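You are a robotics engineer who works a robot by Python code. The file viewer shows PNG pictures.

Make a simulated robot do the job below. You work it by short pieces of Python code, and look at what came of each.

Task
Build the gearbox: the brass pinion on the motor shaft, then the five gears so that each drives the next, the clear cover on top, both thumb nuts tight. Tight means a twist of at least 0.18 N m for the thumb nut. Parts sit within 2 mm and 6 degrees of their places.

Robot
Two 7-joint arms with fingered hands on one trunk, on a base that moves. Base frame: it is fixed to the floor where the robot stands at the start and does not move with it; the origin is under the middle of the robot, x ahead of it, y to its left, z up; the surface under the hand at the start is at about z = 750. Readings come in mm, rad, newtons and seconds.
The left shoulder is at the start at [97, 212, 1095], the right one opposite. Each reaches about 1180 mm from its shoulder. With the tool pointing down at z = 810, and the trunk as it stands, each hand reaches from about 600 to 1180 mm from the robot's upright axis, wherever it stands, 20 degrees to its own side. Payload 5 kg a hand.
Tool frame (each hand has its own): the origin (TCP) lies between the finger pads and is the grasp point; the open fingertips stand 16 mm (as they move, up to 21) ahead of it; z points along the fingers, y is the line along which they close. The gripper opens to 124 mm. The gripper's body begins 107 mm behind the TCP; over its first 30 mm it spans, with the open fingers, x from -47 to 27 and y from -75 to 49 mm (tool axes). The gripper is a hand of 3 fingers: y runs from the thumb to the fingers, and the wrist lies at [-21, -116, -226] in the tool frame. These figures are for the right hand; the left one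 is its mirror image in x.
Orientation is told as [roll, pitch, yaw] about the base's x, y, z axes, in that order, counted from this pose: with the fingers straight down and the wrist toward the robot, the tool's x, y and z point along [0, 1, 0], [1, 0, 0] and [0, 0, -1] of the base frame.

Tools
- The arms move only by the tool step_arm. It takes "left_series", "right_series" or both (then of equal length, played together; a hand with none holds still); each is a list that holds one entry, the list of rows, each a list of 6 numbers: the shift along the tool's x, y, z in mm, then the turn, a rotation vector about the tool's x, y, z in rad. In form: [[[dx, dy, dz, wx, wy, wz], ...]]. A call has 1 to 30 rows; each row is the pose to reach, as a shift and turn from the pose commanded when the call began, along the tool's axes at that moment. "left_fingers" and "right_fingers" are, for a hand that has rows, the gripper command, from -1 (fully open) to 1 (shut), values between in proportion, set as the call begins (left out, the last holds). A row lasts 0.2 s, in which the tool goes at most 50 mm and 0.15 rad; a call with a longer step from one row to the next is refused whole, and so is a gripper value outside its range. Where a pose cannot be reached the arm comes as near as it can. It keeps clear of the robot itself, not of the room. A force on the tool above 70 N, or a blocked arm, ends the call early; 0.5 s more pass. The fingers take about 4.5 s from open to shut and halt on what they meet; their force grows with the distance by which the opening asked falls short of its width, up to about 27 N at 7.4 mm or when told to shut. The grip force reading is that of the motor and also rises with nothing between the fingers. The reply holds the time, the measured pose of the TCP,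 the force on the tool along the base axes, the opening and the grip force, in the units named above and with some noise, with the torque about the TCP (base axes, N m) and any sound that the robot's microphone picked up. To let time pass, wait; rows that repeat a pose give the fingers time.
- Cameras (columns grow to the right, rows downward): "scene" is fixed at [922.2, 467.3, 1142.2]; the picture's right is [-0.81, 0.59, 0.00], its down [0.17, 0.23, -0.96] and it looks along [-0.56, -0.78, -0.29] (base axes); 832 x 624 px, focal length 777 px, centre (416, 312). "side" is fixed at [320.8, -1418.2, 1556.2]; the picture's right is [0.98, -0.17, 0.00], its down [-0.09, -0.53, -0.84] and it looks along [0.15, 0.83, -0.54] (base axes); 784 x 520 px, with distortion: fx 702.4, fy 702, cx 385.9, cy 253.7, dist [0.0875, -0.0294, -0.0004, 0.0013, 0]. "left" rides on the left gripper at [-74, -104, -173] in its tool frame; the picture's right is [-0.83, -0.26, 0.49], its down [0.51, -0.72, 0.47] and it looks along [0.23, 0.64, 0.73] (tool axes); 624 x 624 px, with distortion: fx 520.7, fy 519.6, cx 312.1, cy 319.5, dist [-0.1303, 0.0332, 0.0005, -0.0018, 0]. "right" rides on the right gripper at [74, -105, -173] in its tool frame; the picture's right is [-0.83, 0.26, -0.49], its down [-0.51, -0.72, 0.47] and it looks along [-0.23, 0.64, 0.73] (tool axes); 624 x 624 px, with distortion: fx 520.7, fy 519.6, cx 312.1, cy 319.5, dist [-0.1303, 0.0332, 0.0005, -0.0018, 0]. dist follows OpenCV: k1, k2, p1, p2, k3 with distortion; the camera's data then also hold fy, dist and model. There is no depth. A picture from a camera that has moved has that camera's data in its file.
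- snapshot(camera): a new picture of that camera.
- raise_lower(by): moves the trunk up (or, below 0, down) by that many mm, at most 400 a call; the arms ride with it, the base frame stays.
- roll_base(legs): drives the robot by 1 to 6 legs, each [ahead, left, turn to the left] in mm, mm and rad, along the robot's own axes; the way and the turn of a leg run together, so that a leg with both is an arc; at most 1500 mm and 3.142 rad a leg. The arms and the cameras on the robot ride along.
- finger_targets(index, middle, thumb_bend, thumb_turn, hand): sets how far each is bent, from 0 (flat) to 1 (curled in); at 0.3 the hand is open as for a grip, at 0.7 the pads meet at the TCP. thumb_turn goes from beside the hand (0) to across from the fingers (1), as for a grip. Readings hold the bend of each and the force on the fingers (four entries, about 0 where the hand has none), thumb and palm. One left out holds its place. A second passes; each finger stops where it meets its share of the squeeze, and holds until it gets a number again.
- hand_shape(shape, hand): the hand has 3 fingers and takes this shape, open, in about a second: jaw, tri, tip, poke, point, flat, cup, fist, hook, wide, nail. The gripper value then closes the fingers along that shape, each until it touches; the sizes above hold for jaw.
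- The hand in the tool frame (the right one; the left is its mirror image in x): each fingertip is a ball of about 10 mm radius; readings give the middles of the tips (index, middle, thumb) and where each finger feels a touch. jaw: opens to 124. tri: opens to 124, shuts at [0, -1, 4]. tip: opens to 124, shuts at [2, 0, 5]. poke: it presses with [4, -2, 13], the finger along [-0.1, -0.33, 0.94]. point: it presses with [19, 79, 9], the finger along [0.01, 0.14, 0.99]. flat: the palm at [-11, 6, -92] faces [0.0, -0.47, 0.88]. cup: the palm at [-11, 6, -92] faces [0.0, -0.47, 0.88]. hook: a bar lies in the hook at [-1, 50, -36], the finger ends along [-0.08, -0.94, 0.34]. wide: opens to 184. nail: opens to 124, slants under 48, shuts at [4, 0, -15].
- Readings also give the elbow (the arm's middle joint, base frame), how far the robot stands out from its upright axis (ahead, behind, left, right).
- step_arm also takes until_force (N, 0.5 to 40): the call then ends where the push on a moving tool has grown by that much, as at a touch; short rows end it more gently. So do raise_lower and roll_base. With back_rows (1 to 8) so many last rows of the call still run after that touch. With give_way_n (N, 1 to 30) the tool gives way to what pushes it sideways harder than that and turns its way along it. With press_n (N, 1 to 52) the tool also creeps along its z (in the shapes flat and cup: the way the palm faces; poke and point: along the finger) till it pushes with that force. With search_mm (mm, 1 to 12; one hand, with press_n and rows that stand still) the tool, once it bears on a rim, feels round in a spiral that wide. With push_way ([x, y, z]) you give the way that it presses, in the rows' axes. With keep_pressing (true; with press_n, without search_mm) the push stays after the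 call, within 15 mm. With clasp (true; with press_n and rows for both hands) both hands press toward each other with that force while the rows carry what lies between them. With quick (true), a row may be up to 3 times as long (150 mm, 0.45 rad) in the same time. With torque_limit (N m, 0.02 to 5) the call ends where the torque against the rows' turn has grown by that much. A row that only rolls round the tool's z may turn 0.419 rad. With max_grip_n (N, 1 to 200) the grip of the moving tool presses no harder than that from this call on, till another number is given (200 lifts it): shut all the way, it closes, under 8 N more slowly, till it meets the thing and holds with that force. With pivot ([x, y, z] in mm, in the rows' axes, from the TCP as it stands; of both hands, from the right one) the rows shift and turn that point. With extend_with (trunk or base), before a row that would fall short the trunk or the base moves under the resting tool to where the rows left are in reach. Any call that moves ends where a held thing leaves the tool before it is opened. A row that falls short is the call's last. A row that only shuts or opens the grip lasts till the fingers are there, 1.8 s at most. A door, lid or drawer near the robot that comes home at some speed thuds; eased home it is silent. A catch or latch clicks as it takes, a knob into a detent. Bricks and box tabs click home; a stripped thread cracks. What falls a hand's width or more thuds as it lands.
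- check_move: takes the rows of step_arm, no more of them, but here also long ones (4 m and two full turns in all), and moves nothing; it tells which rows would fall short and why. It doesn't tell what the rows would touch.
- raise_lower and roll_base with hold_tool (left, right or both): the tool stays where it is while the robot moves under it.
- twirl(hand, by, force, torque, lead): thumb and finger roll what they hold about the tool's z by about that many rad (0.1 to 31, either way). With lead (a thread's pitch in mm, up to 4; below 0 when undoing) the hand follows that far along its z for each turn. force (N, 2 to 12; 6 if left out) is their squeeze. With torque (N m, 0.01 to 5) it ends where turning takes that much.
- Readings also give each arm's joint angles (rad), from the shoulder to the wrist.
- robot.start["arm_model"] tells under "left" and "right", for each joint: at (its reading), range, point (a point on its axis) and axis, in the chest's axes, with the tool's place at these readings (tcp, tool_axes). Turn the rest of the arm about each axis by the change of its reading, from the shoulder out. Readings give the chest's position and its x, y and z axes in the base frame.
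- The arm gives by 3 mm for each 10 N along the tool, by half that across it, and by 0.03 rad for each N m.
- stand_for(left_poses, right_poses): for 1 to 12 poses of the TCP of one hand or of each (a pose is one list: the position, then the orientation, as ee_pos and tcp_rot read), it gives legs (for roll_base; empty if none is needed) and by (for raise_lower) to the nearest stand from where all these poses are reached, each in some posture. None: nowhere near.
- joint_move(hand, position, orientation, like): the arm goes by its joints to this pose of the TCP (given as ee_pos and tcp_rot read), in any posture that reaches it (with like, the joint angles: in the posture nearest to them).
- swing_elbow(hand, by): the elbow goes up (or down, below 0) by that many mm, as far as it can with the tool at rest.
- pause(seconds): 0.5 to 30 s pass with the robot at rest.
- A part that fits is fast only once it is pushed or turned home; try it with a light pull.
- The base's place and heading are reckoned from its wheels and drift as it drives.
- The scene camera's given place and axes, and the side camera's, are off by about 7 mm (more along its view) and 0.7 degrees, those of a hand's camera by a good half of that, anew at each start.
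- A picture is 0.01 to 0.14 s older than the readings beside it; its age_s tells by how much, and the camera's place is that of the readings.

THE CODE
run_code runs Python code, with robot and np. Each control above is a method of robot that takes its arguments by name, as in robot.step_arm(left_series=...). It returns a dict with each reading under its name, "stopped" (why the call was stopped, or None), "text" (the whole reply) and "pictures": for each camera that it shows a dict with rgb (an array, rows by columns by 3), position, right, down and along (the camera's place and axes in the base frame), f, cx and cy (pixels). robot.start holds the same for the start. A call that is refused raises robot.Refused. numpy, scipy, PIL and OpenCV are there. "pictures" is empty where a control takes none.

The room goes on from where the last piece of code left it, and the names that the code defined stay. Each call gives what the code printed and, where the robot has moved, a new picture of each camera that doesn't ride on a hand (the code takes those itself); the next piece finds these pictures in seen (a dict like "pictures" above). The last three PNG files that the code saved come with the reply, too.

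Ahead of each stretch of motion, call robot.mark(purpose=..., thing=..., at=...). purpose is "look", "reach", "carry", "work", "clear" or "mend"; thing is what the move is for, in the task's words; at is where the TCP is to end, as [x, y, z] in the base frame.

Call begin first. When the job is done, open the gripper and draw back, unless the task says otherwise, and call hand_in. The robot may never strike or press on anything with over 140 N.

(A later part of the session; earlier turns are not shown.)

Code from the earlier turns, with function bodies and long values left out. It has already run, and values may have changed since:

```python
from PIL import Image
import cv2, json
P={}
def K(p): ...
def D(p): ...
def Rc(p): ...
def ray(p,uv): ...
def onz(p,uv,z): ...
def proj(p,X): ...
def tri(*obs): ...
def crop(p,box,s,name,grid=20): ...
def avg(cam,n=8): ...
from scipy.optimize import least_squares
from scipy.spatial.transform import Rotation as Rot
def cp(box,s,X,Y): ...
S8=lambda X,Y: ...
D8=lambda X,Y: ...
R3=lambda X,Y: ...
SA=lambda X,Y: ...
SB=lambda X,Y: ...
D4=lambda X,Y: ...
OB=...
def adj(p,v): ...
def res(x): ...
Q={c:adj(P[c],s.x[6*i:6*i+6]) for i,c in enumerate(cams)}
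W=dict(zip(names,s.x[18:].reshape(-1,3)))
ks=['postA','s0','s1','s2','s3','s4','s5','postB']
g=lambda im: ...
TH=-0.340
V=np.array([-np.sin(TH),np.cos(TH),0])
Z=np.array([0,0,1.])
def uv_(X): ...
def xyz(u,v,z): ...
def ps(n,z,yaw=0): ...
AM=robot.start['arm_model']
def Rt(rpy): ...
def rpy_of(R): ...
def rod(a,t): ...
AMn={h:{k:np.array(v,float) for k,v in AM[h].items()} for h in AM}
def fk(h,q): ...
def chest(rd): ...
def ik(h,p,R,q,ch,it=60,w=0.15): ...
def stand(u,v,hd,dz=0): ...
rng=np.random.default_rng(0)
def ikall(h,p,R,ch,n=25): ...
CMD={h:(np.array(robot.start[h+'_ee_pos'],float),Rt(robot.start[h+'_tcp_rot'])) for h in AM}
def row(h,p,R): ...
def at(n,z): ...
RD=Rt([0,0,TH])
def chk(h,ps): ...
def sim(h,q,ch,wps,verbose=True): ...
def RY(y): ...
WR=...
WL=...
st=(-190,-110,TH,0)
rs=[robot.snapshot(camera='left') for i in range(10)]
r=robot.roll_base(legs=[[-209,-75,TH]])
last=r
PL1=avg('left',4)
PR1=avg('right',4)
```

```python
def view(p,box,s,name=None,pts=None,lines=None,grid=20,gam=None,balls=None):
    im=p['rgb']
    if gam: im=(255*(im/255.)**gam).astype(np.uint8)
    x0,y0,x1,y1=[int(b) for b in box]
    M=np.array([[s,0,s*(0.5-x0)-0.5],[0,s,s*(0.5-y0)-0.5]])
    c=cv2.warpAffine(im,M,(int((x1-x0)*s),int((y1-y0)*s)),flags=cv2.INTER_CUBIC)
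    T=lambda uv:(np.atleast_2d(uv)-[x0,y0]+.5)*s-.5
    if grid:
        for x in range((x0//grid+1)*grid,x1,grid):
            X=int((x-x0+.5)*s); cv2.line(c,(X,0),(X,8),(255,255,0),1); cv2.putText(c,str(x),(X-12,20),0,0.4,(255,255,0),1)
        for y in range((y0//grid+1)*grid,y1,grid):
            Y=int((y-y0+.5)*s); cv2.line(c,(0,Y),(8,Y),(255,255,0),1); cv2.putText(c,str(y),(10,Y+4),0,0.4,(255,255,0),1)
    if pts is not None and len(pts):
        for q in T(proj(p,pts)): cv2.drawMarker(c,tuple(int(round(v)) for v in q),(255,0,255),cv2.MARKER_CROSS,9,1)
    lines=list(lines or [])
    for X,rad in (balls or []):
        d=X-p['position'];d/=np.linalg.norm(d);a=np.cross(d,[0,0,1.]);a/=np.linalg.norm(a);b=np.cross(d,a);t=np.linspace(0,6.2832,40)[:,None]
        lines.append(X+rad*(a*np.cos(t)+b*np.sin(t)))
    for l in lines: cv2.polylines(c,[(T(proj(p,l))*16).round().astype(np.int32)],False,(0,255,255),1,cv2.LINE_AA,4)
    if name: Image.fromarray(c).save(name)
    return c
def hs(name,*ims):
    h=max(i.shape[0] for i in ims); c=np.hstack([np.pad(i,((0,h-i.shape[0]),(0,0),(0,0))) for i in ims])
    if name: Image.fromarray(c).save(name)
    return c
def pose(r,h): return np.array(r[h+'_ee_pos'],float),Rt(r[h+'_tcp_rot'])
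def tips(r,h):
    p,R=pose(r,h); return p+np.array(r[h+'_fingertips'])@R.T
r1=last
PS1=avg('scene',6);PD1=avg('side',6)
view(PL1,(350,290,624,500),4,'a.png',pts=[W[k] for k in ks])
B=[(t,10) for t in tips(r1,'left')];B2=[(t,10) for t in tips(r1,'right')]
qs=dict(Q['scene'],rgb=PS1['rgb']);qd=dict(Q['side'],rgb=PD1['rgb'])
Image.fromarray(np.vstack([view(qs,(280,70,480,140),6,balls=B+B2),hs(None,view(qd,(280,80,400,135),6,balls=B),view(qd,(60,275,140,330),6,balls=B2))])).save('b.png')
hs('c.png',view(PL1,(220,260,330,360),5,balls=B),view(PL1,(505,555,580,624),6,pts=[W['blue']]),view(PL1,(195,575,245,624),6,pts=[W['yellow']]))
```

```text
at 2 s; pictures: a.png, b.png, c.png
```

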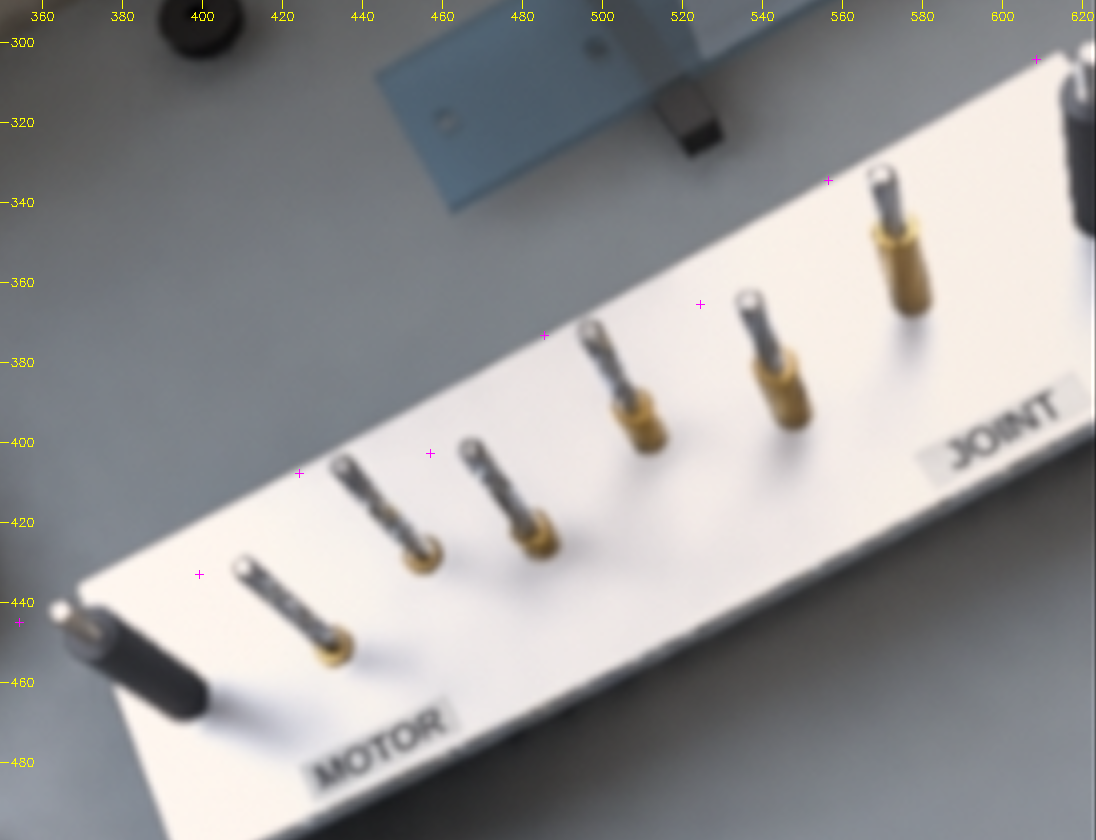

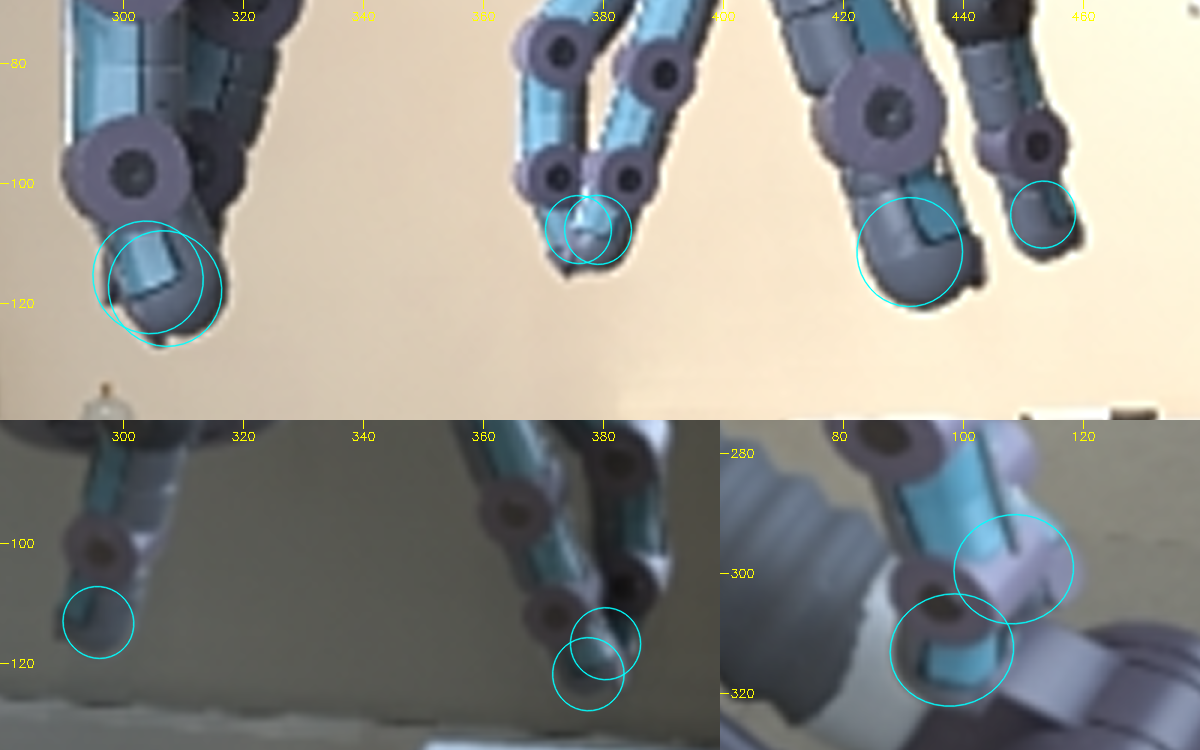

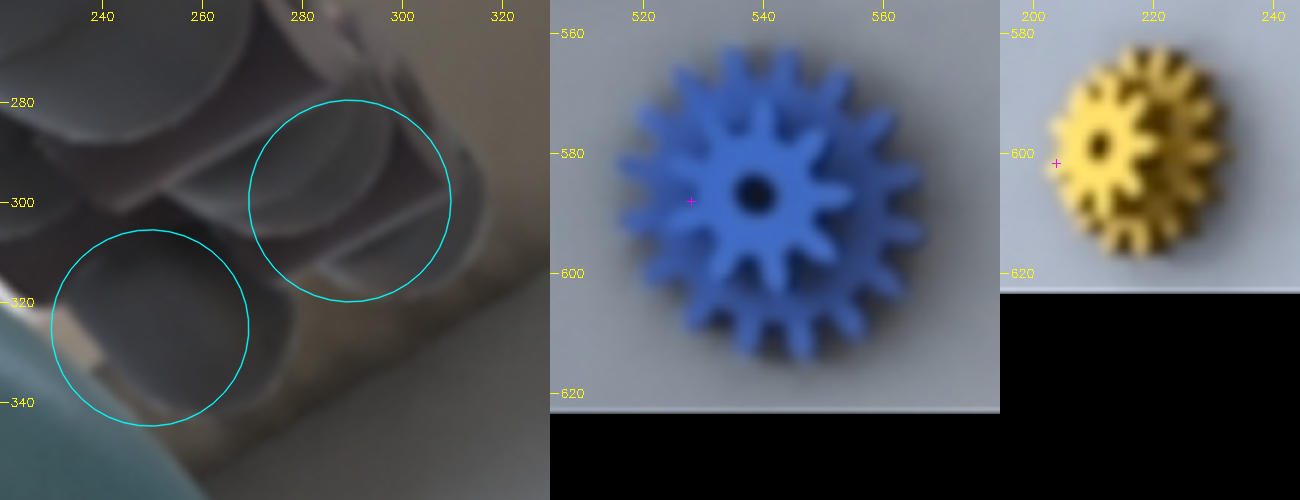

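```python
for r_,p_,h in [(robot.start,P['left'],'left'),(r1,PL1,'left'),(robot.start,P['right'],'right'),(r1,PR1,'right')]:
    p,R=pose(r_,h);print(R.T@(p_['position']-p),(Rc(p_)@R).round(4).ravel().tolist())
PIC={'scene':('scene',P['scene'],0),'side':('side',P['side'],0),'right':('right',P['right'],1),'L1':('left',PL1,0),'R1':('right',PR1,0)}
def addobs(pic,box,s,**kw):
    for n,(X,Y) in kw.items():
        OB.setdefault(n,[]); OB[n]=[o for o in OB[n] if o[0]!=pic]+[(pic,cp(box,s,X+.5,Y+.5))]
addobs('L1',(350,290),4,postA=(60,611),s0=(244,569),s1=(343,466),s2=(471,449),s3=(591,331),s4=(749,301),s5=(881,175),postB=(1088,52),cov_nA=(453,214),cov_fA=(374,74),c_far_A=(77,586),c_far_B=(1059,50))
addobs('L1',(505,555),6,blue=(755-550,195));addobs('L1',(195,575),6,yellow=(100,146))
KN=[] # known points: (pic, world point by readings, uv, sigma, rides with the camera)
tl=tips(r1,'left');tr=tips(r1,'right')
KN+=[('L1',tl[1],cp((220,260),5,203,323),1.5,1),('L1',tl[0],cp((220,260),5,397,203),2,1)]
KN+=[('scene',tl[2],cp((280,70),6,919,256),0.8,0),('scene',tl[1],cp((280,70),6,175,289),0.8,0),('scene',tr[2],cp((280,70),6,1044,228),1,0),('side',tl[2],cp((280,80),6,99,624-420),0.8,0),('side',tl[0],cp((280,80),6,587,668-420),0.8,0),('side',tr[2],cp((60,275),6,952-720,652-420),1,0)]
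def adjc(p,v):
    R=Rc(p).T; u_,s_,vt=np.linalg.svd(R);R=u_@vt; q=dict(p); q['position']=p['position']+R@v[:3]; R=R@Rot.from_rotvec(v[3:]).as_matrix()
    q['right'],q['down'],q['along']=R.T; return q
def fproj(p,X):
    c=(np.atleast_2d(X)-p['position'])@Rc(p).T;x=c[:,0]/c[:,2];y=c[:,1]/c[:,2];k1,k2,p1,p2,k3=D(p);r2=x*x+y*y;f=1+k1*r2+k2*r2*r2
    return np.c_[p['f']*(x*f+2*p1*x*y+p2*(r2+2*x*x))+p['cx'],p.get('fy',p['f'])*(y*f+p1*(r2+2*y*y)+2*p2*x*y)+p['cy']]
CAL={c:np.zeros(6) for c in ['scene','side','left','right']}
def bundle(verbose=True):
    global Q,W,CAL,ODO
    cs=list(CAL);hp=[k for k in PIC if PIC[k][0] in('left','right')];names=[n for n in OB if len(OB[n])>1]
    def cams(x):
        cal={c:x[6*i:6*i+6] for i,c in enumerate(cs)};Qq={};Q0={}
        for k,(c,p,old) in PIC.items():
            q=adjc(p,cal[c]);Q0[k]=q
            if k in hp:
                i=hp.index(k);v=x[27+6*i:33+6*i];tcp=q['position']+210*q['along']+43*q['down']
                q=adj(q,np.r_[v[:3]+np.cross(v[3:],q['position']-tcp),v[3:]])
            if old: q=adj(q,np.r_[np.r_[x[24:26],0]+np.cross([0,0,x[26]],q['position']),0,0,x[26]])
            Qq[k]=q
        return cal,Qq,Q0
    n0=27+6*len(hp);x0=np.zeros(n0);x0[:24]=np.concatenate([CAL[c] for c in cs]);_,Qq,_=cams(x0)
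    X0=np.array([tri(*[(Qq[c],uv) for c,uv in OB[n]])[0] for n in names])
    idx={k:[(i,uv) for i,n in enumerate(names) for c,uv in OB[n] if c==k] for k in PIC};idx={k:(np.array([a for a,b in v]),np.array([b for a,b in v])) for k,v in idx.items() if v}
    sg=np.r_[np.concatenate([[4.5*k]*3+[0.007*k]*3 for k in(1,1,.6,.6)]),3,3,0.004,np.tile([.3]*3+[.001]*3,len(hp))]
    def res(x):
        cal,Qq,Q0=cams(x);X=x[n0:].reshape(-1,3)
        r=[((fproj(Qq[k],X[i])-uv)/0.45).ravel() for k,(i,uv) in idx.items()]
        r+=[(fproj((Q0 if rd else Qq)[k],Xk)[0]-uv)/s_ for k,Xk,uv,s_,rd in KN]
        return np.concatenate(r+[x[:n0]/sg])
    s=least_squares(res,np.r_[x0,X0.ravel()],loss='soft_l1',f_scale=2,x_scale=np.r_[sg,np.ones(X0.size)],max_nfev=30)
    CAL,Q,Q0=cams(s.x);ODO=s.x[24:27];W.update(dict(zip(names,s.x[n0:].reshape(-1,3))))
    if verbose:
        print('cost',round(s.cost,1),'odo',ODO);[print(c,CAL[c]) for c in cs]
        print('big',[(n,c,(fproj(Q[c],W[n])[0]-uv).round(1)) for n in names for c,uv in OB[n] if abs(fproj(Q[c],W[n])[0]-uv).max()>0.9])
        print('kn',[(k,(fproj((Q0 if rd else Q)[k],Xk)[0]-uv).round(1).tolist()) for k,Xk,uv,s_,rd in KN])
bundle()
for n in ks+['brass','blue','yellow','red','green','nut1','nut2','c_far_A','c_far_B']: print(n,uv_(W[n]).round(1))
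def shot(c,n=4):
    p=avg(c,n); q=adjc(p,CAL[c]); q['raw']=p; return q
```

```text
[ -73.532 -104.199 -172.27 ] [-0.8314, -0.2618, 0.4903, 0.5061, -0.7215, 0.4727, 0.23, 0.641, 0.7322]
[ -72.553 -104.354 -173.733] [-0.8309, -0.2613, 0.4912, 0.507, -0.7195, 0.4749, 0.2292, 0.6436, 0.7303]
[  73.456 -105.054 -172.853] [-0.8304, 0.2603, -0.4926, -0.5062, -0.722, 0.4717, -0.2328, 0.641, 0.7313]
[  71.869 -105.832 -173.9  ] [-0.8302, 0.2625, -0.4918, -0.507, -0.7224, 0.4702, -0.2318, 0.6397, 0.7329]
cost 290.1 odo [-0.08  -0.94  -0.001]
scene [-6.189  1.879  0.897  0.004  0.001  0.002]
side [ -3.161  -4.177 -16.909  -0.009   0.007   0.014]
left [-4.356 -0.521 -1.643 -0.002 -0.001 -0.002]
right [ 0.213  0.817  0.728 -0.017 -0.003 -0.002]
big [('cov_nA', 'side', array([-0.1,  1.5])), ('cov_fA', 'L1', array([-0.2,  1. ]))]
kn [('L1', [-1.1, 0.7]), ('L1', [0.1, -0.4]), ('scene', [-0.6, 0.3]), ('scene', [-0.4, -0.2]), ('scene', [-1.3, 0.5]), ('side', [0.4, 0.7]), ('side', [-0.1, 0.9]), ('side', [-107.5, -19.4])]
postA [615.6 -67.6 872. ]
s0 [ 609.3 -107.9  861.8]
s1 [ 619.8 -137.8  861.8]
s2 [ 608.8 -164.6  862. ]
s3 [ 620.  -199.4  861.8]
s4 [ 608.2 -230.9  862.1]
s5 [ 618.7 -268.4  862.3]
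postB [ 614.  -315.   872.9]
brass [460.   96.7 762.9]
blue [ 464.1 -139.2  767.5]
yellow [578.2 204.4 765.3]
red [475.3 184.6 764.7]
green [ 459.7 -431.5  768.2]
nut1 [ 833.9 -147.6  761.4]
nut2 [ 675.  -534.1  762.8]
c_far_A [657.1 -52.3 797.3]
c_far_B [ 655.  -332.3  798.1]
at 2 s; pictures: none, as the robot has not moved
```

```python
KN[-1]=('side',tr[1],KN[-1][2],1,0)
CAL={c:np.zeros(6) for c in CAL}
bundle()
W['orange']=onz(Q['scene'],SB(200,382)[1],W['blue'][2])
for n in ks+['brass','blue','yellow','red','green','orange','nut1','nut2','c_far_A','c_far_B','scr1']: print(n,uv_(W[n]).round(1))
print(robot.snapshot(camera='left')['text'])
CMD={h:pose(r1,h) for h in AM}
r=chk('left',[(at('brass',830),RD),(at('brass',765),RD),(at('brass',900),RD),(at('s0',900),RD),(at('s0',815),RD),(at('s0',900),RD),(at('blue',850),RD),(at('blue',765),RD),(at('s1',900),RD),(at('yellow',765),RD),(at('red',765),RD),(at('s3',900),RD),(at('green',765),RD)]);print(r.keys())
```

```text
cost 32.4 odo [ 0.114 -0.639 -0.   ]
scene [-2.992 -0.567  4.254  0.002 -0.004  0.005]
side [-1.574  0.042 -1.141 -0.004  0.007  0.004]
left [-2.736 -0.541  0.307 -0.002 -0.01  -0.004]
right [-0.772  1.412  2.143 -0.009 -0.004 -0.002]
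big [('cov_nA', 'side', array([-0. ,  1.8])), ('cov_fA', 'side', array([0.1, 1. ])), ('cov_fA', 'L1', array([-0.2,  1. ]))]
kn [('L1', [-0.1, 0.7]), ('L1', [1.3, -0.5]), ('scene', [-0.0, -0.0]), ('scene', [-0.5, 0.1]), ('scene', [0.3, -0.5]), ('side', [-0.4, -0.5]), ('side', [-0.1, 0.4]), ('side', [0.5, -0.1])]
postA [616.5 -65.8 873.9]
s0 [ 610.4 -105.9  863.8]
s1 [ 620.9 -135.5  863.8]
s2 [ 610.2 -162.2  863.8]
s3 [ 621.5 -196.7  863.7]
s4 [ 609.9 -228.1  863.9]
s5 [ 620.4 -265.2  864. ]
postB [ 615.9 -311.5  874.4]
brass [462.   98.  765.4]
blue [ 466.8 -137.2  769.4]
yellow [578.8 205.5 768.6]
red [476.9 185.5 767.5]
green [ 464.3 -427.1  769.8]
orange [602.6  38.6 769.4]
nut1 [ 833.9 -143.4  765.4]
nut2 [ 678.1 -527.9  765.6]
c_far_A [658.  -49.9 800.1]
c_far_B [ 657.  -328.   800.4]
scr1 [ 643.7 -336.1  754.1]
taken
left every row is in reach
left fingertips at the last pose, as now bent (base frame): [[359.0, -590.0, 762.0], [369.0, -567.0, 761.0], [228.0, -534.0, 764.0]]
dict_keys(['stopped', 'text', 'every row is in reach', 'left fingertips at the last pose, as now bent (base frame)', 'pictures'])
at 2 s; pictures: scene, side
```

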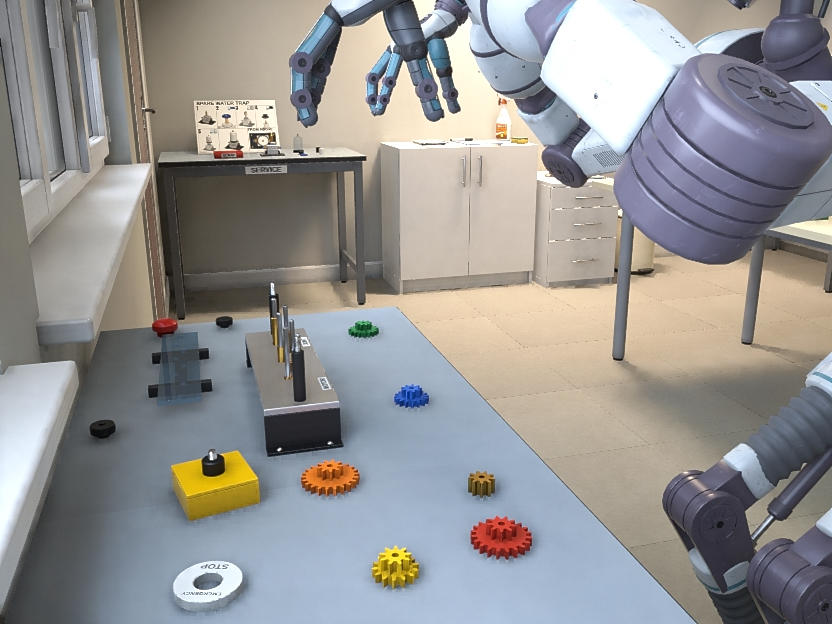

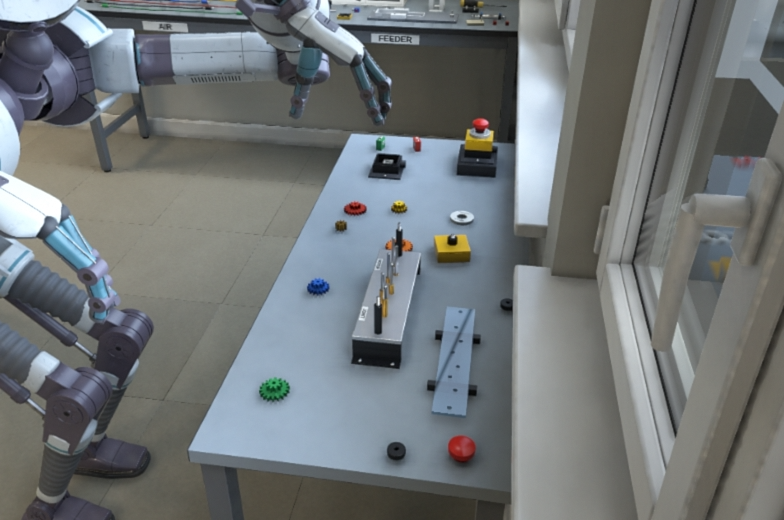

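```python
from scipy.spatial.transform import Slerp
def plan(h,wps,R1=None,v=42,blend=60,w=0.13,rspan=(0,1),nmin=2):
    p0,Rr=CMD[h];pts=[p0]+[np.array(p,float) for p in wps];R1=Rr if R1 is None else R1
    path=[p0]
    for i in range(1,len(pts)-1):
        a,b,c=pts[i-1:i+2];la,lc=np.linalg.norm(b-a),np.linalg.norm(c-b)
        ra=min(blend,la*(0.6 if i==1 else .5));rc=min(blend,lc*(0.6 if i==len(pts)-2 else .5))
        A=b+(a-b)*ra/la;C=b+(c-b)*rc/lc
        path+=[(1-t)**2*A+2*t*(1-t)*b+t*t*C for t in np.linspace(0,1,12)]
    path=np.array(path+[pts[-1]]);s=np.r_[0,np.cumsum(np.linalg.norm(np.diff(path,axis=0),axis=1)+1e-9)]
    rv=Rot.from_matrix(R1@Rr.T).as_rotvec();n=nmin
    while True:
        k=np.arange(n)+.5;sp=np.minimum(1,np.minimum(k/2.5,(n-k)/3.));f=np.cumsum(sp)/sp.sum()
        g=np.clip((f-rspan[0])/(rspan[1]-rspan[0]),0,1)
        if np.diff(np.r_[0,f]).max()*s[-1]<=v and np.diff(np.r_[0,g]).max()*np.linalg.norm(rv)<=w: break
        n+=1
    return [(np.array([np.interp(a*s[-1],s,path[:,j]) for j in range(3)]),Rot.from_rotvec(rv*b).as_matrix()@Rr) for a,b in zip(f,g)]
def rep(r,h):
    p,R=pose(r,h)
    print('t',r['time_s'],'stop',r['stopped'],'| uvz',uv_(p).round(1),'err',uv_(p-CMD[h][0]).round(1),uv_(Rot.from_matrix(R@CMD[h][1].T).as_rotvec()).round(3),'F',uv_(r[h+'_wrist_force']).round(1),'T',uv_(r[h+'_torque']).round(2),'gap',r[h+'_finger_gap'],'grip',r[h+'_gripper_force'],r[h+'_finger forces'],'tips',r[h+'_fingertips'])
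    ex={k:v for k,v in r.items() if k not in robot.start}
    if ex: print('   ',ex)
def play(h,ps,fingers=None,**kw):
    global last
    for i in range(0,len(ps),30):
        ch=ps[i:i+30];a={h+'_series':[[row(h,p,R) for p,R in ch]]}
        if fingers is not None and i==0: a[h+'_fingers']=float(fingers)
        r=last=robot.step_arm(**a,**kw)
        if r['stopped'] or 'press_n' in kw or 'give_way_n' in kw: CMD[h]=(pose(r,h)[0],ch[-1][1] if not r['stopped'] and 'give_way_n' not in kw else (CMD[h][1] if np.allclose(ch[-1][1],CMD[h][1]) and 'give_way_n' not in kw else pose(r,h)[1]))
        else: CMD[h]=ch[-1]
        rep(r,h)
        if r['stopped']: break
    return r
def go(h,wps,R1=None,fingers=None,v=42,blend=60,w=0.13,rspan=(0,1),nmin=2,hold=0,**kw):
    ps=plan(h,wps,R1,v,blend,w,rspan,nmin); return play(h,ps+[ps[-1]]*hold,fingers,**kw)
def gap(g): return 1-2*g/124.
def mark(pu,th,p): robot.mark(purpose=pu,thing=th,at=[float(x) for x in p])
mark('reach','brass pinion',at('brass',766))
r=robot.hand_shape(shape='tip',hand='left');rep(r,'left')
go('left',[at('brass',880),at('brass',815)],RD,fingers=gap(46))
L2=shot('left');S2=shot('scene');r2=last
B=[(t,10) for t in tips(last,'left')]
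view(L2,(0,0,624,624),1.5,'a.png',pts=[W['brass'],W['orange']],balls=B,grid=50)
view(S2,(400,330,560,510),5,'b.png',balls=B);
```

```text
t 3.2 stop None | uvz [ 514.  -122.5 1110.2] err [-0.9 -0.4  1.3] [-0.    -0.002  0.   ] F [ 0.4 -0.1  0.8] T [ 0.03 -0.03  0.01] gap 116.2 grip 0.1 [0.0, 0.1, 0.0, 0.0, 0.0, 0.1] tips [[-0.2, 70.7, 2.9], [13.3, -4.2, -54.3], [-0.5, -72.0, 2.5]]
t 6.1 stop None | uvz [462.3  97.8 816.8] err [ 0.3 -0.2  1.8] [-0.001  0.001 -0.002] F [0.3 0.1 0.3] T [0.02 0.02 0.01] gap 45.4 grip 0.1 [0.1, 0.0, 0.0, 0.1, 0.0, 0.0] tips [[-0.1, 33.1, 4.8], [12.9, -4.9, -57.3], [-0.1, -34.2, 2.7]]
    {"left joints allow a turn about the tool's z of": [4.014, -1.745]}
at 6 s; pictures: scene, side, a.png, b.png
```

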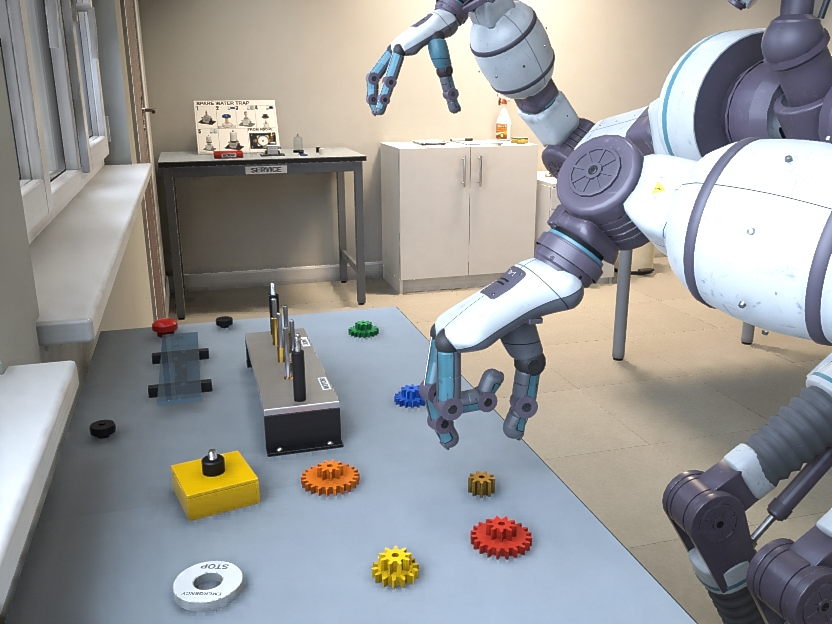

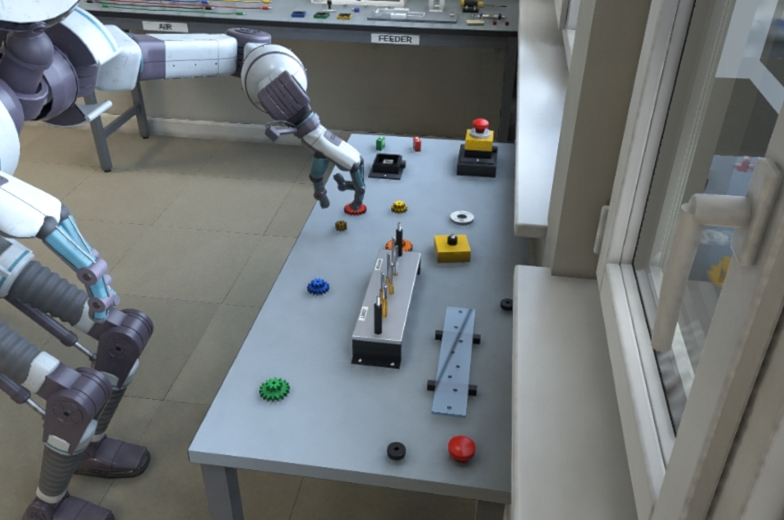

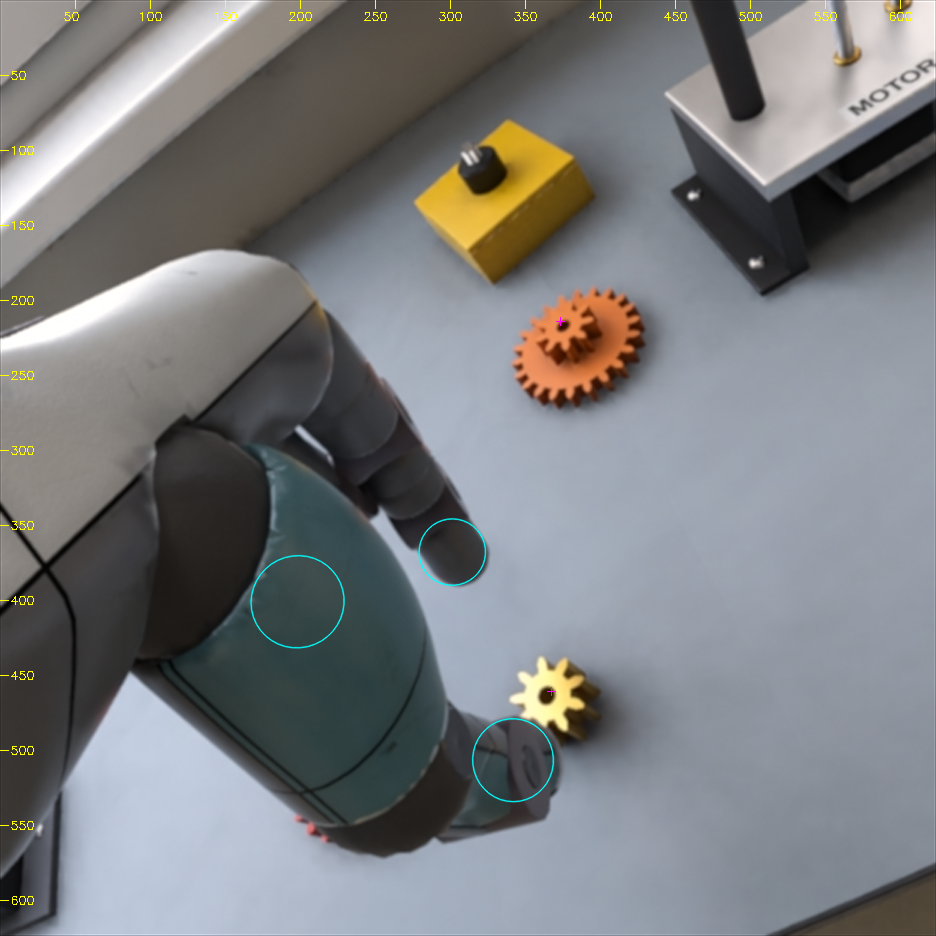

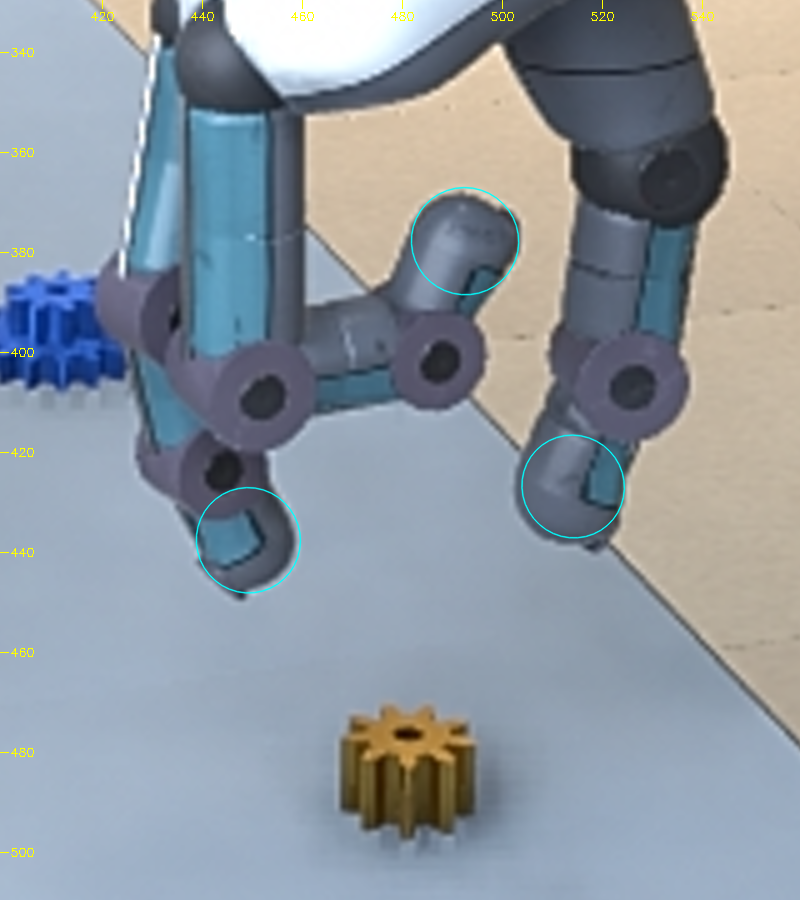

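```python
r=last=robot.hand_shape(shape='tri',hand='left');rep(r,'left')
PIC['L2']=('left',L2['raw'],0)
hs('a.png',view(L2,(330,425,410,505),7,pts=[W['brass']]),view(L2,(335,185,435,275),7,pts=[W['orange']]))
hs('b.png',view(L2,(430,0,624,210),4,pts=[W['c_far_A'],W['c_near_A']]),view(L2,(265,330,340,400),6,balls=B[:1]));
```

```text
t 7.0 stop None | uvz [462.4  97.8 816.7] err [ 0.4 -0.2  1.7] [-0.001 -0.001 -0.002] F [ 0.3 -0.1  0.9] T [0.02 0.01 0.05] gap 116.0 grip 0.1 [0.1, 0.1, 0.1, 0.1, 0.1, 0.0] tips [[-12.1, 70.1, 4.1], [13.3, 67.5, 4.7], [-0.6, -71.1, 2.9]]
at 7 s; pictures: scene, side, a.png, b.png
```

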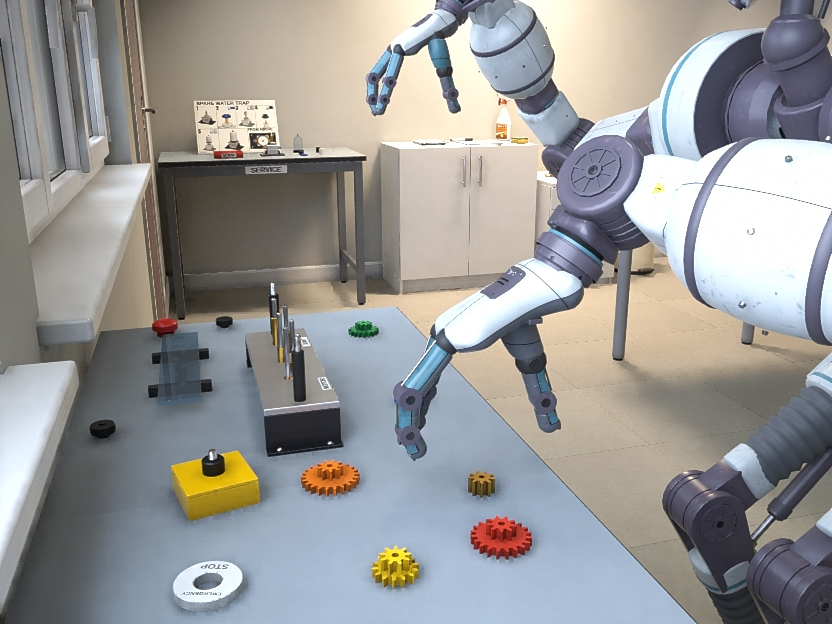

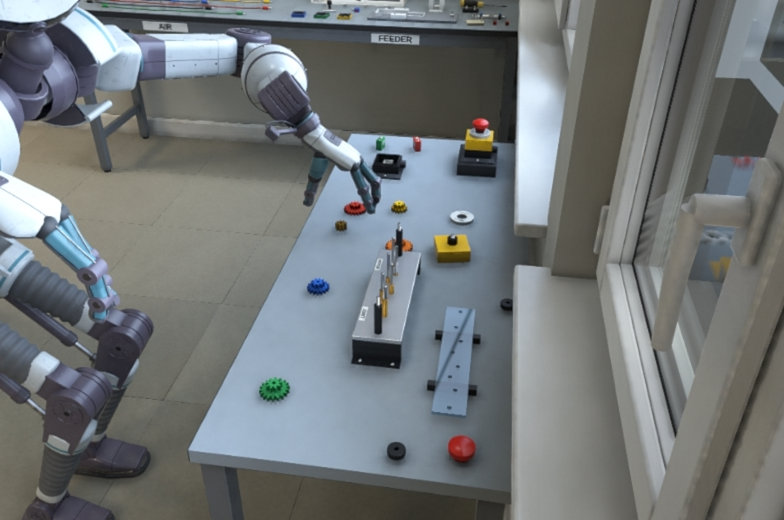

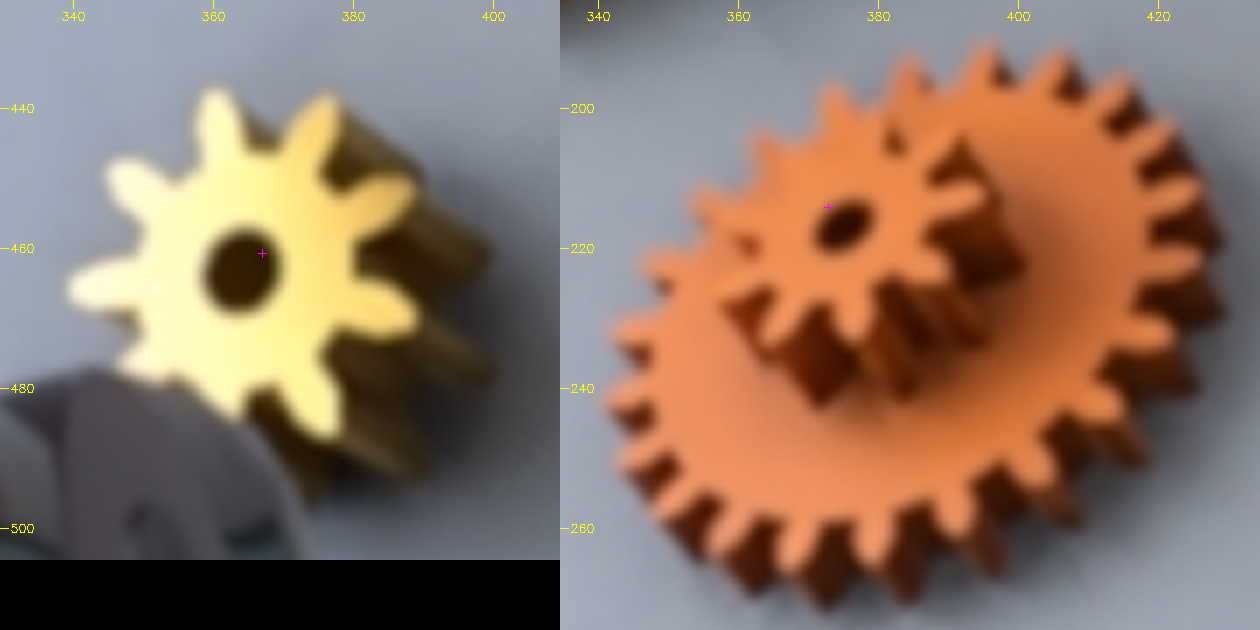

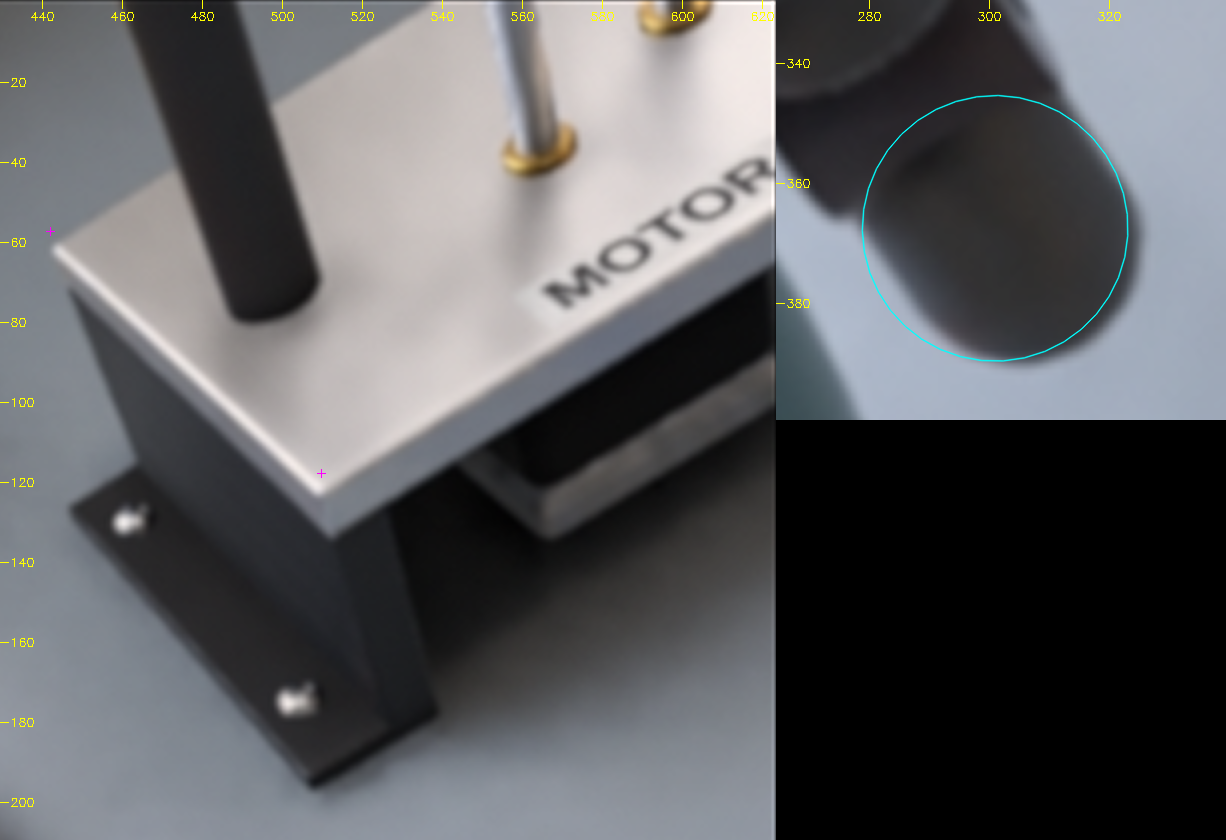

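```python
addobs('L2',(330,425),7,brass=(241,271));addobs('L2',(335,185),7,orange=(843-560,226));addobs('L2',(430,0),4,c_far_A=(51,248),c_near_A=(319,497))
OB['orange'].append(('scene',cp((295,450),10,347,155)))
addobs('scene',(450,455),10,brass=(316,218));addobs('scene',(365,535),10,yellow=(303,199));addobs('scene',(465,505),10,red=(364,184))
t2=tips(r2,'left')
KN+=[('L2',t2[0],cp((265,330),6,1022-776,243),1.5,1),('scene',t2[2],cp((400,330),5,566,493),0.8,0),('scene',t2[0],cp((400,330),5,247,543),0.8,0),('scene',t2[1],cp((400,330),5,471,241),0.8,0)]
bundle()
for n in ks+['brass','blue','yellow','red','green','orange','nut1','nut2','c_far_A','c_far_B','scr1']: print(n,uv_(W[n]).round(1))
from scipy.ndimage import map_coordinates,gaussian_filter
from scipy.optimize import minimize
MOD=2.45;NT=dict(brass=9,yellow=14,blue=16,green=18,red=20,orange=22)
def outline(N,ph=0):
    ra=MOD*(N+2)/2;prof=[(ra-5.4,-1.65),(ra-2.6,-1.6),(ra,-0.6),(ra,0.6),(ra-2.6,1.6),(ra-5.4,1.65)];o=[]
    for k in range(N):
        a=ph+2*np.pi*k/N;c,s=np.cos(a),np.sin(a);o+=[(c*x-s*y,s*x+c*y,0) for x,y in prof]
    return np.array(o+o[:1])
def circle(r,n=24): t=np.linspace(0,2*np.pi,n+1);return np.c_[r*np.cos(t),r*np.sin(t),0*t]
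def samples(o):
    a,b=o[:-1],o[1:];d=b-a;n=np.c_[d[:,1],-d[:,0],0*d[:,0]];l=np.linalg.norm(n,axis=1)[:,None];n=n/l
    return np.vstack([a+d*.25,a+d*.75]),np.vstack([n,n]),np.r_[l[:,0],l[:,0]]/2
def prep(p):
    if 'fl' not in p or p.get('flid')!=id(p['rgb']): p['fl']=[gaussian_filter(p['rgb'][...,i].astype(float),0.5) for i in range(3)];p['flid']=id(p['rgb'])
    return p['fl']
def col(p,X):
    uv=fproj(p,X);return np.array([map_coordinates(f,[uv[:,1],uv[:,0]],order=1,mode='nearest') for f in prep(p)]).T
def escore(p,o,c,ref,R=np.eye(3),dl=0.6):
    X,n,l=samples(o);X=X@R.T+c;n=n@R.T;a=col(p,X-dl*n);b=col(p,X+dl*n)
    f=lambda q:np.minimum(np.linalg.norm(q-ref,axis=1),110)
    return float(np.sum(l*(f(b)-f(a))))
def fitgear(pics,c,N,rad=1.5,fitxy=True,R=np.eye(3)):
    # c: centre of the top face; returns centre, pinion phase, wheel phase (base frame)
    c=np.array(c,float);refs=[np.median(col(p,circle(5.5)@R.T+c),0) for p in pics]
    def sc(x): return sum(escore(p,outline(9,x[2]/12),c+[x[0],x[1],0],rf,R)+2*escore(p,circle(3)[::-1],c+[x[0],x[1],0],rf,R) for p,rf in zip(pics,refs))
    g=np.arange(-rad,rad+.1,0.75) if fitxy else [0]
    x=np.array(max(([a,b,ph*12] for a in g for b in g for ph in np.arange(0,2*np.pi/9,0.07 if fitxy else 0.005)),key=sc))
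    if fitxy: x=minimize(lambda x:-sc(x),x,method='Nelder-Mead',options=dict(initial_simplex=x+np.vstack([np.zeros(3),0.4*np.eye(3)]),xatol=0.02)).x
    c=c+[x[0],x[1],0];ph=x[2]/12;pw=None
    if N>9:
        cw=c-R[:,2]*HP
        def wref(p):
            q=col(p,circle(MOD*(N+2)/2-6,40)@R.T+cw);sat=q.max(1)-q.min(1);return np.median(q[sat>=np.percentile(sat,60)],0)
        rw=[wref(p) for p in pics]
        pw=max(np.arange(0,2*np.pi/N,0.003),key=lambda a:sum(escore(p,outline(N,a),cw,rf,R) for p,rf in zip(pics,rw)))
    return dict(c=c,ph=ph,pw=pw,N=N,R=R)
HP=11.
def glines(g):
    R=g.get('R',np.eye(3));l=[outline(9,g['ph'])@R.T+g['c'],circle(3)@R.T+g['c']]
    if g['N']>9: l+=[outline(g['N'],g['pw'])@R.T+g['c']-R[:,2]*HP]
    return l
G={}
G['brass']=fitgear([Q['L2']],W['brass'],9);G['orange']=fitgear([Q['L2']],W['orange'],22)
for n in ['yellow','red']: G[n]=fitgear([Q['scene']],W[n],NT[n])
G['blue']=fitgear([Q['L1']],W['blue'],16)
for n,g_ in G.items(): print(n,uv_(g_['c']),np.degrees(g_['ph']-TH)%40,g_['pw'] and np.degrees(g_['pw']-TH)%(360/g_['N']))
hs('a.png',view(Q['L2'],(330,425,410,505),6,lines=glines(G['brass'])+[outline(9,G['brass']['ph'])+G['brass']['c']-16*Z]),view(Q['L2'],(335,185,435,275),6,lines=glines(G['orange'])),view(Q['scene'],(465,505,535,565),7,lines=glines(G['red'])));
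```

```text
cost 44.6 odo [ 0.147 -1.225 -0.   ]
scene [-2.912 -0.162  3.704  0.002 -0.003  0.003]
side [-0.586  2.139 -2.061 -0.002  0.006  0.006]
left [-3.767 -1.764 -1.523 -0.004 -0.008 -0.004]
right [-0.232  1.492  2.025 -0.009 -0.005 -0.002]
big [('cov_nA', 'side', array([-0. ,  1.8])), ('cov_fA', 'side', array([0.1, 1.1])), ('cov_fA', 'L1', array([-0.1,  1.2]))]
kn [('L1', [1.5, 2.3]), ('L1', [2.7, 1.3]), ('scene', [0.0, 0.3]), ('scene', [-0.4, 0.2]), ('scene', [0.4, 0.0]), ('side', [-0.5, -0.2]), ('side', [-0.2, 0.5]), ('side', [0.8, -0.5]), ('L2', [-2.8, -1.0]), ('scene', [0.9, -1.1]), ('scene', [-0.3, -0.5]), ('scene', [-1.7, 0.2])]
postA [616.3 -65.5 873.9]
s0 [ 610.2 -105.7  863.7]
s1 [ 620.7 -135.5  863.7]
s2 [ 609.9 -162.3  863.8]
s3 [ 621.3 -196.9  863.6]
s4 [ 609.6 -228.4  863.8]
s5 [ 620.2 -265.7  863.9]
postB [ 615.7 -312.1  874.4]
brass [461.8  99.7 766.3]
blue [ 466.  -137.2  769.5]
yellow [578.1 206.6 768.7]
red [476.3 186.2 767.9]
green [ 463.8 -427.4  769.9]
orange [602.3  37.9 768.8]
nut1 [ 833.7 -143.5  764.8]
nut2 [ 677.7 -528.5  765.3]
c_far_A [657.6 -49.5 799.8]
c_far_B [ 656.7 -328.6  800.3]
scr1 [ 643.2 -336.6  754.1]
brass [461.993  99.806 766.275] 29.554206658414177 None
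orange [602.248  37.93  768.834] 3.851213507352014 7.414112134292804
yellow [578.321 206.702 768.746] 13.686768084906255 19.03371808543158
red [476.382 186.53  767.925] 27.617453711341213 7.84039656040013
blue [ 465.97  -137.363  769.524] 7.2599252156255645 9.700228086352269
at 7 s; pictures: a.png
```

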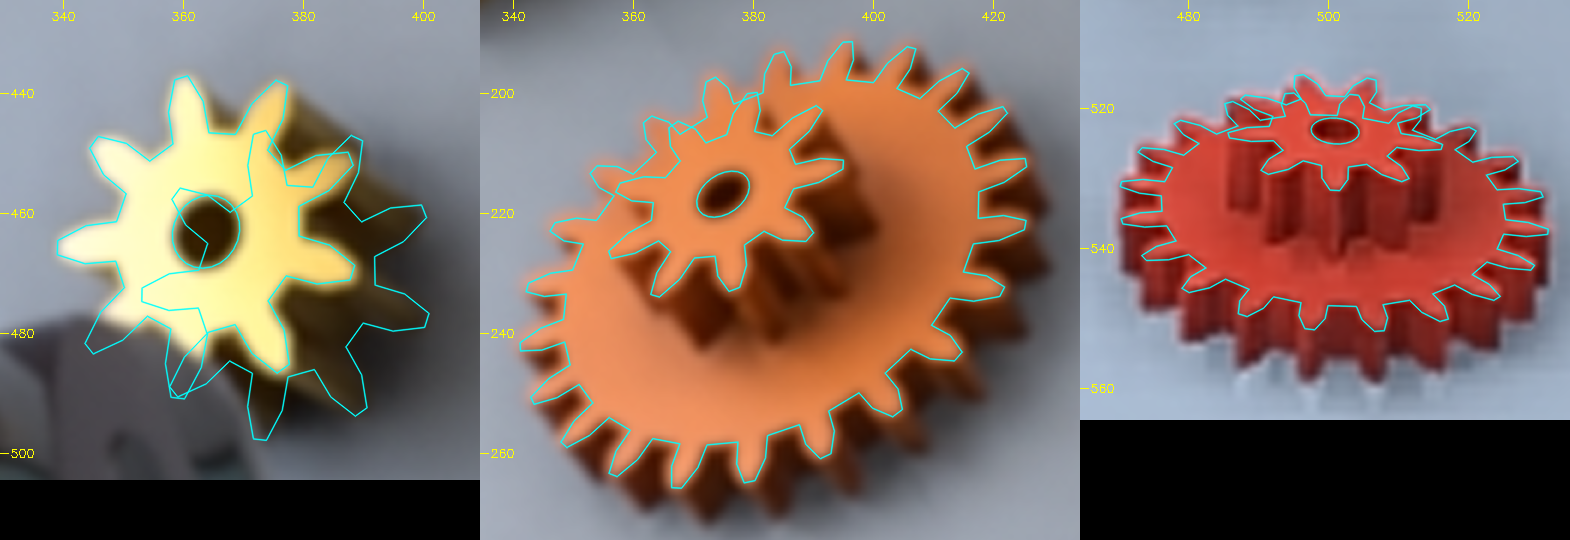

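```python
CMD['left']=(CMD['left'][0]+xyz(0.2,-0.2,1.5),CMD['left'][1])
pg=np.r_[G['brass']['c'][:2],767.]
mark('reach','brass pinion',pg)
go('left',[pg],RY(np.radians(-10.5)),fingers=gap(36),nmin=12,until_force=6)
L3=shot('left');S3=shot('scene');B=[(t,9.5) for t in tips(last,'left')]
hs('a.png',view(L3,(230,330,410,540),3.5,balls=B,lines=glines(G['brass'])),view(S3,(420,420,540,520),6,balls=B));
```

```text
t 10.0 stop None | uvz [463.4 100.6 766.4] err [ 1.4  0.8 -0.6] [ 0.001 -0.    -0.002] F [ 0.7 -0.1  1.2] T [-0.    0.01 -0.01] gap 37.1 grip 0.0 [0.6, 0.0, 0.0, 0.1, 0.0, 0.0] tips [[-12.1, 27.0, 5.3], [12.1, 27.4, 5.6], [-0.4, -29.3, 3.0]]
    {'left_touch': [[-18.1, 27.9, 15.5], None, None], "left joints allow a turn about the tool's z of": [3.84, -1.92]}
at 10 s; pictures: scene, side, a.png
```

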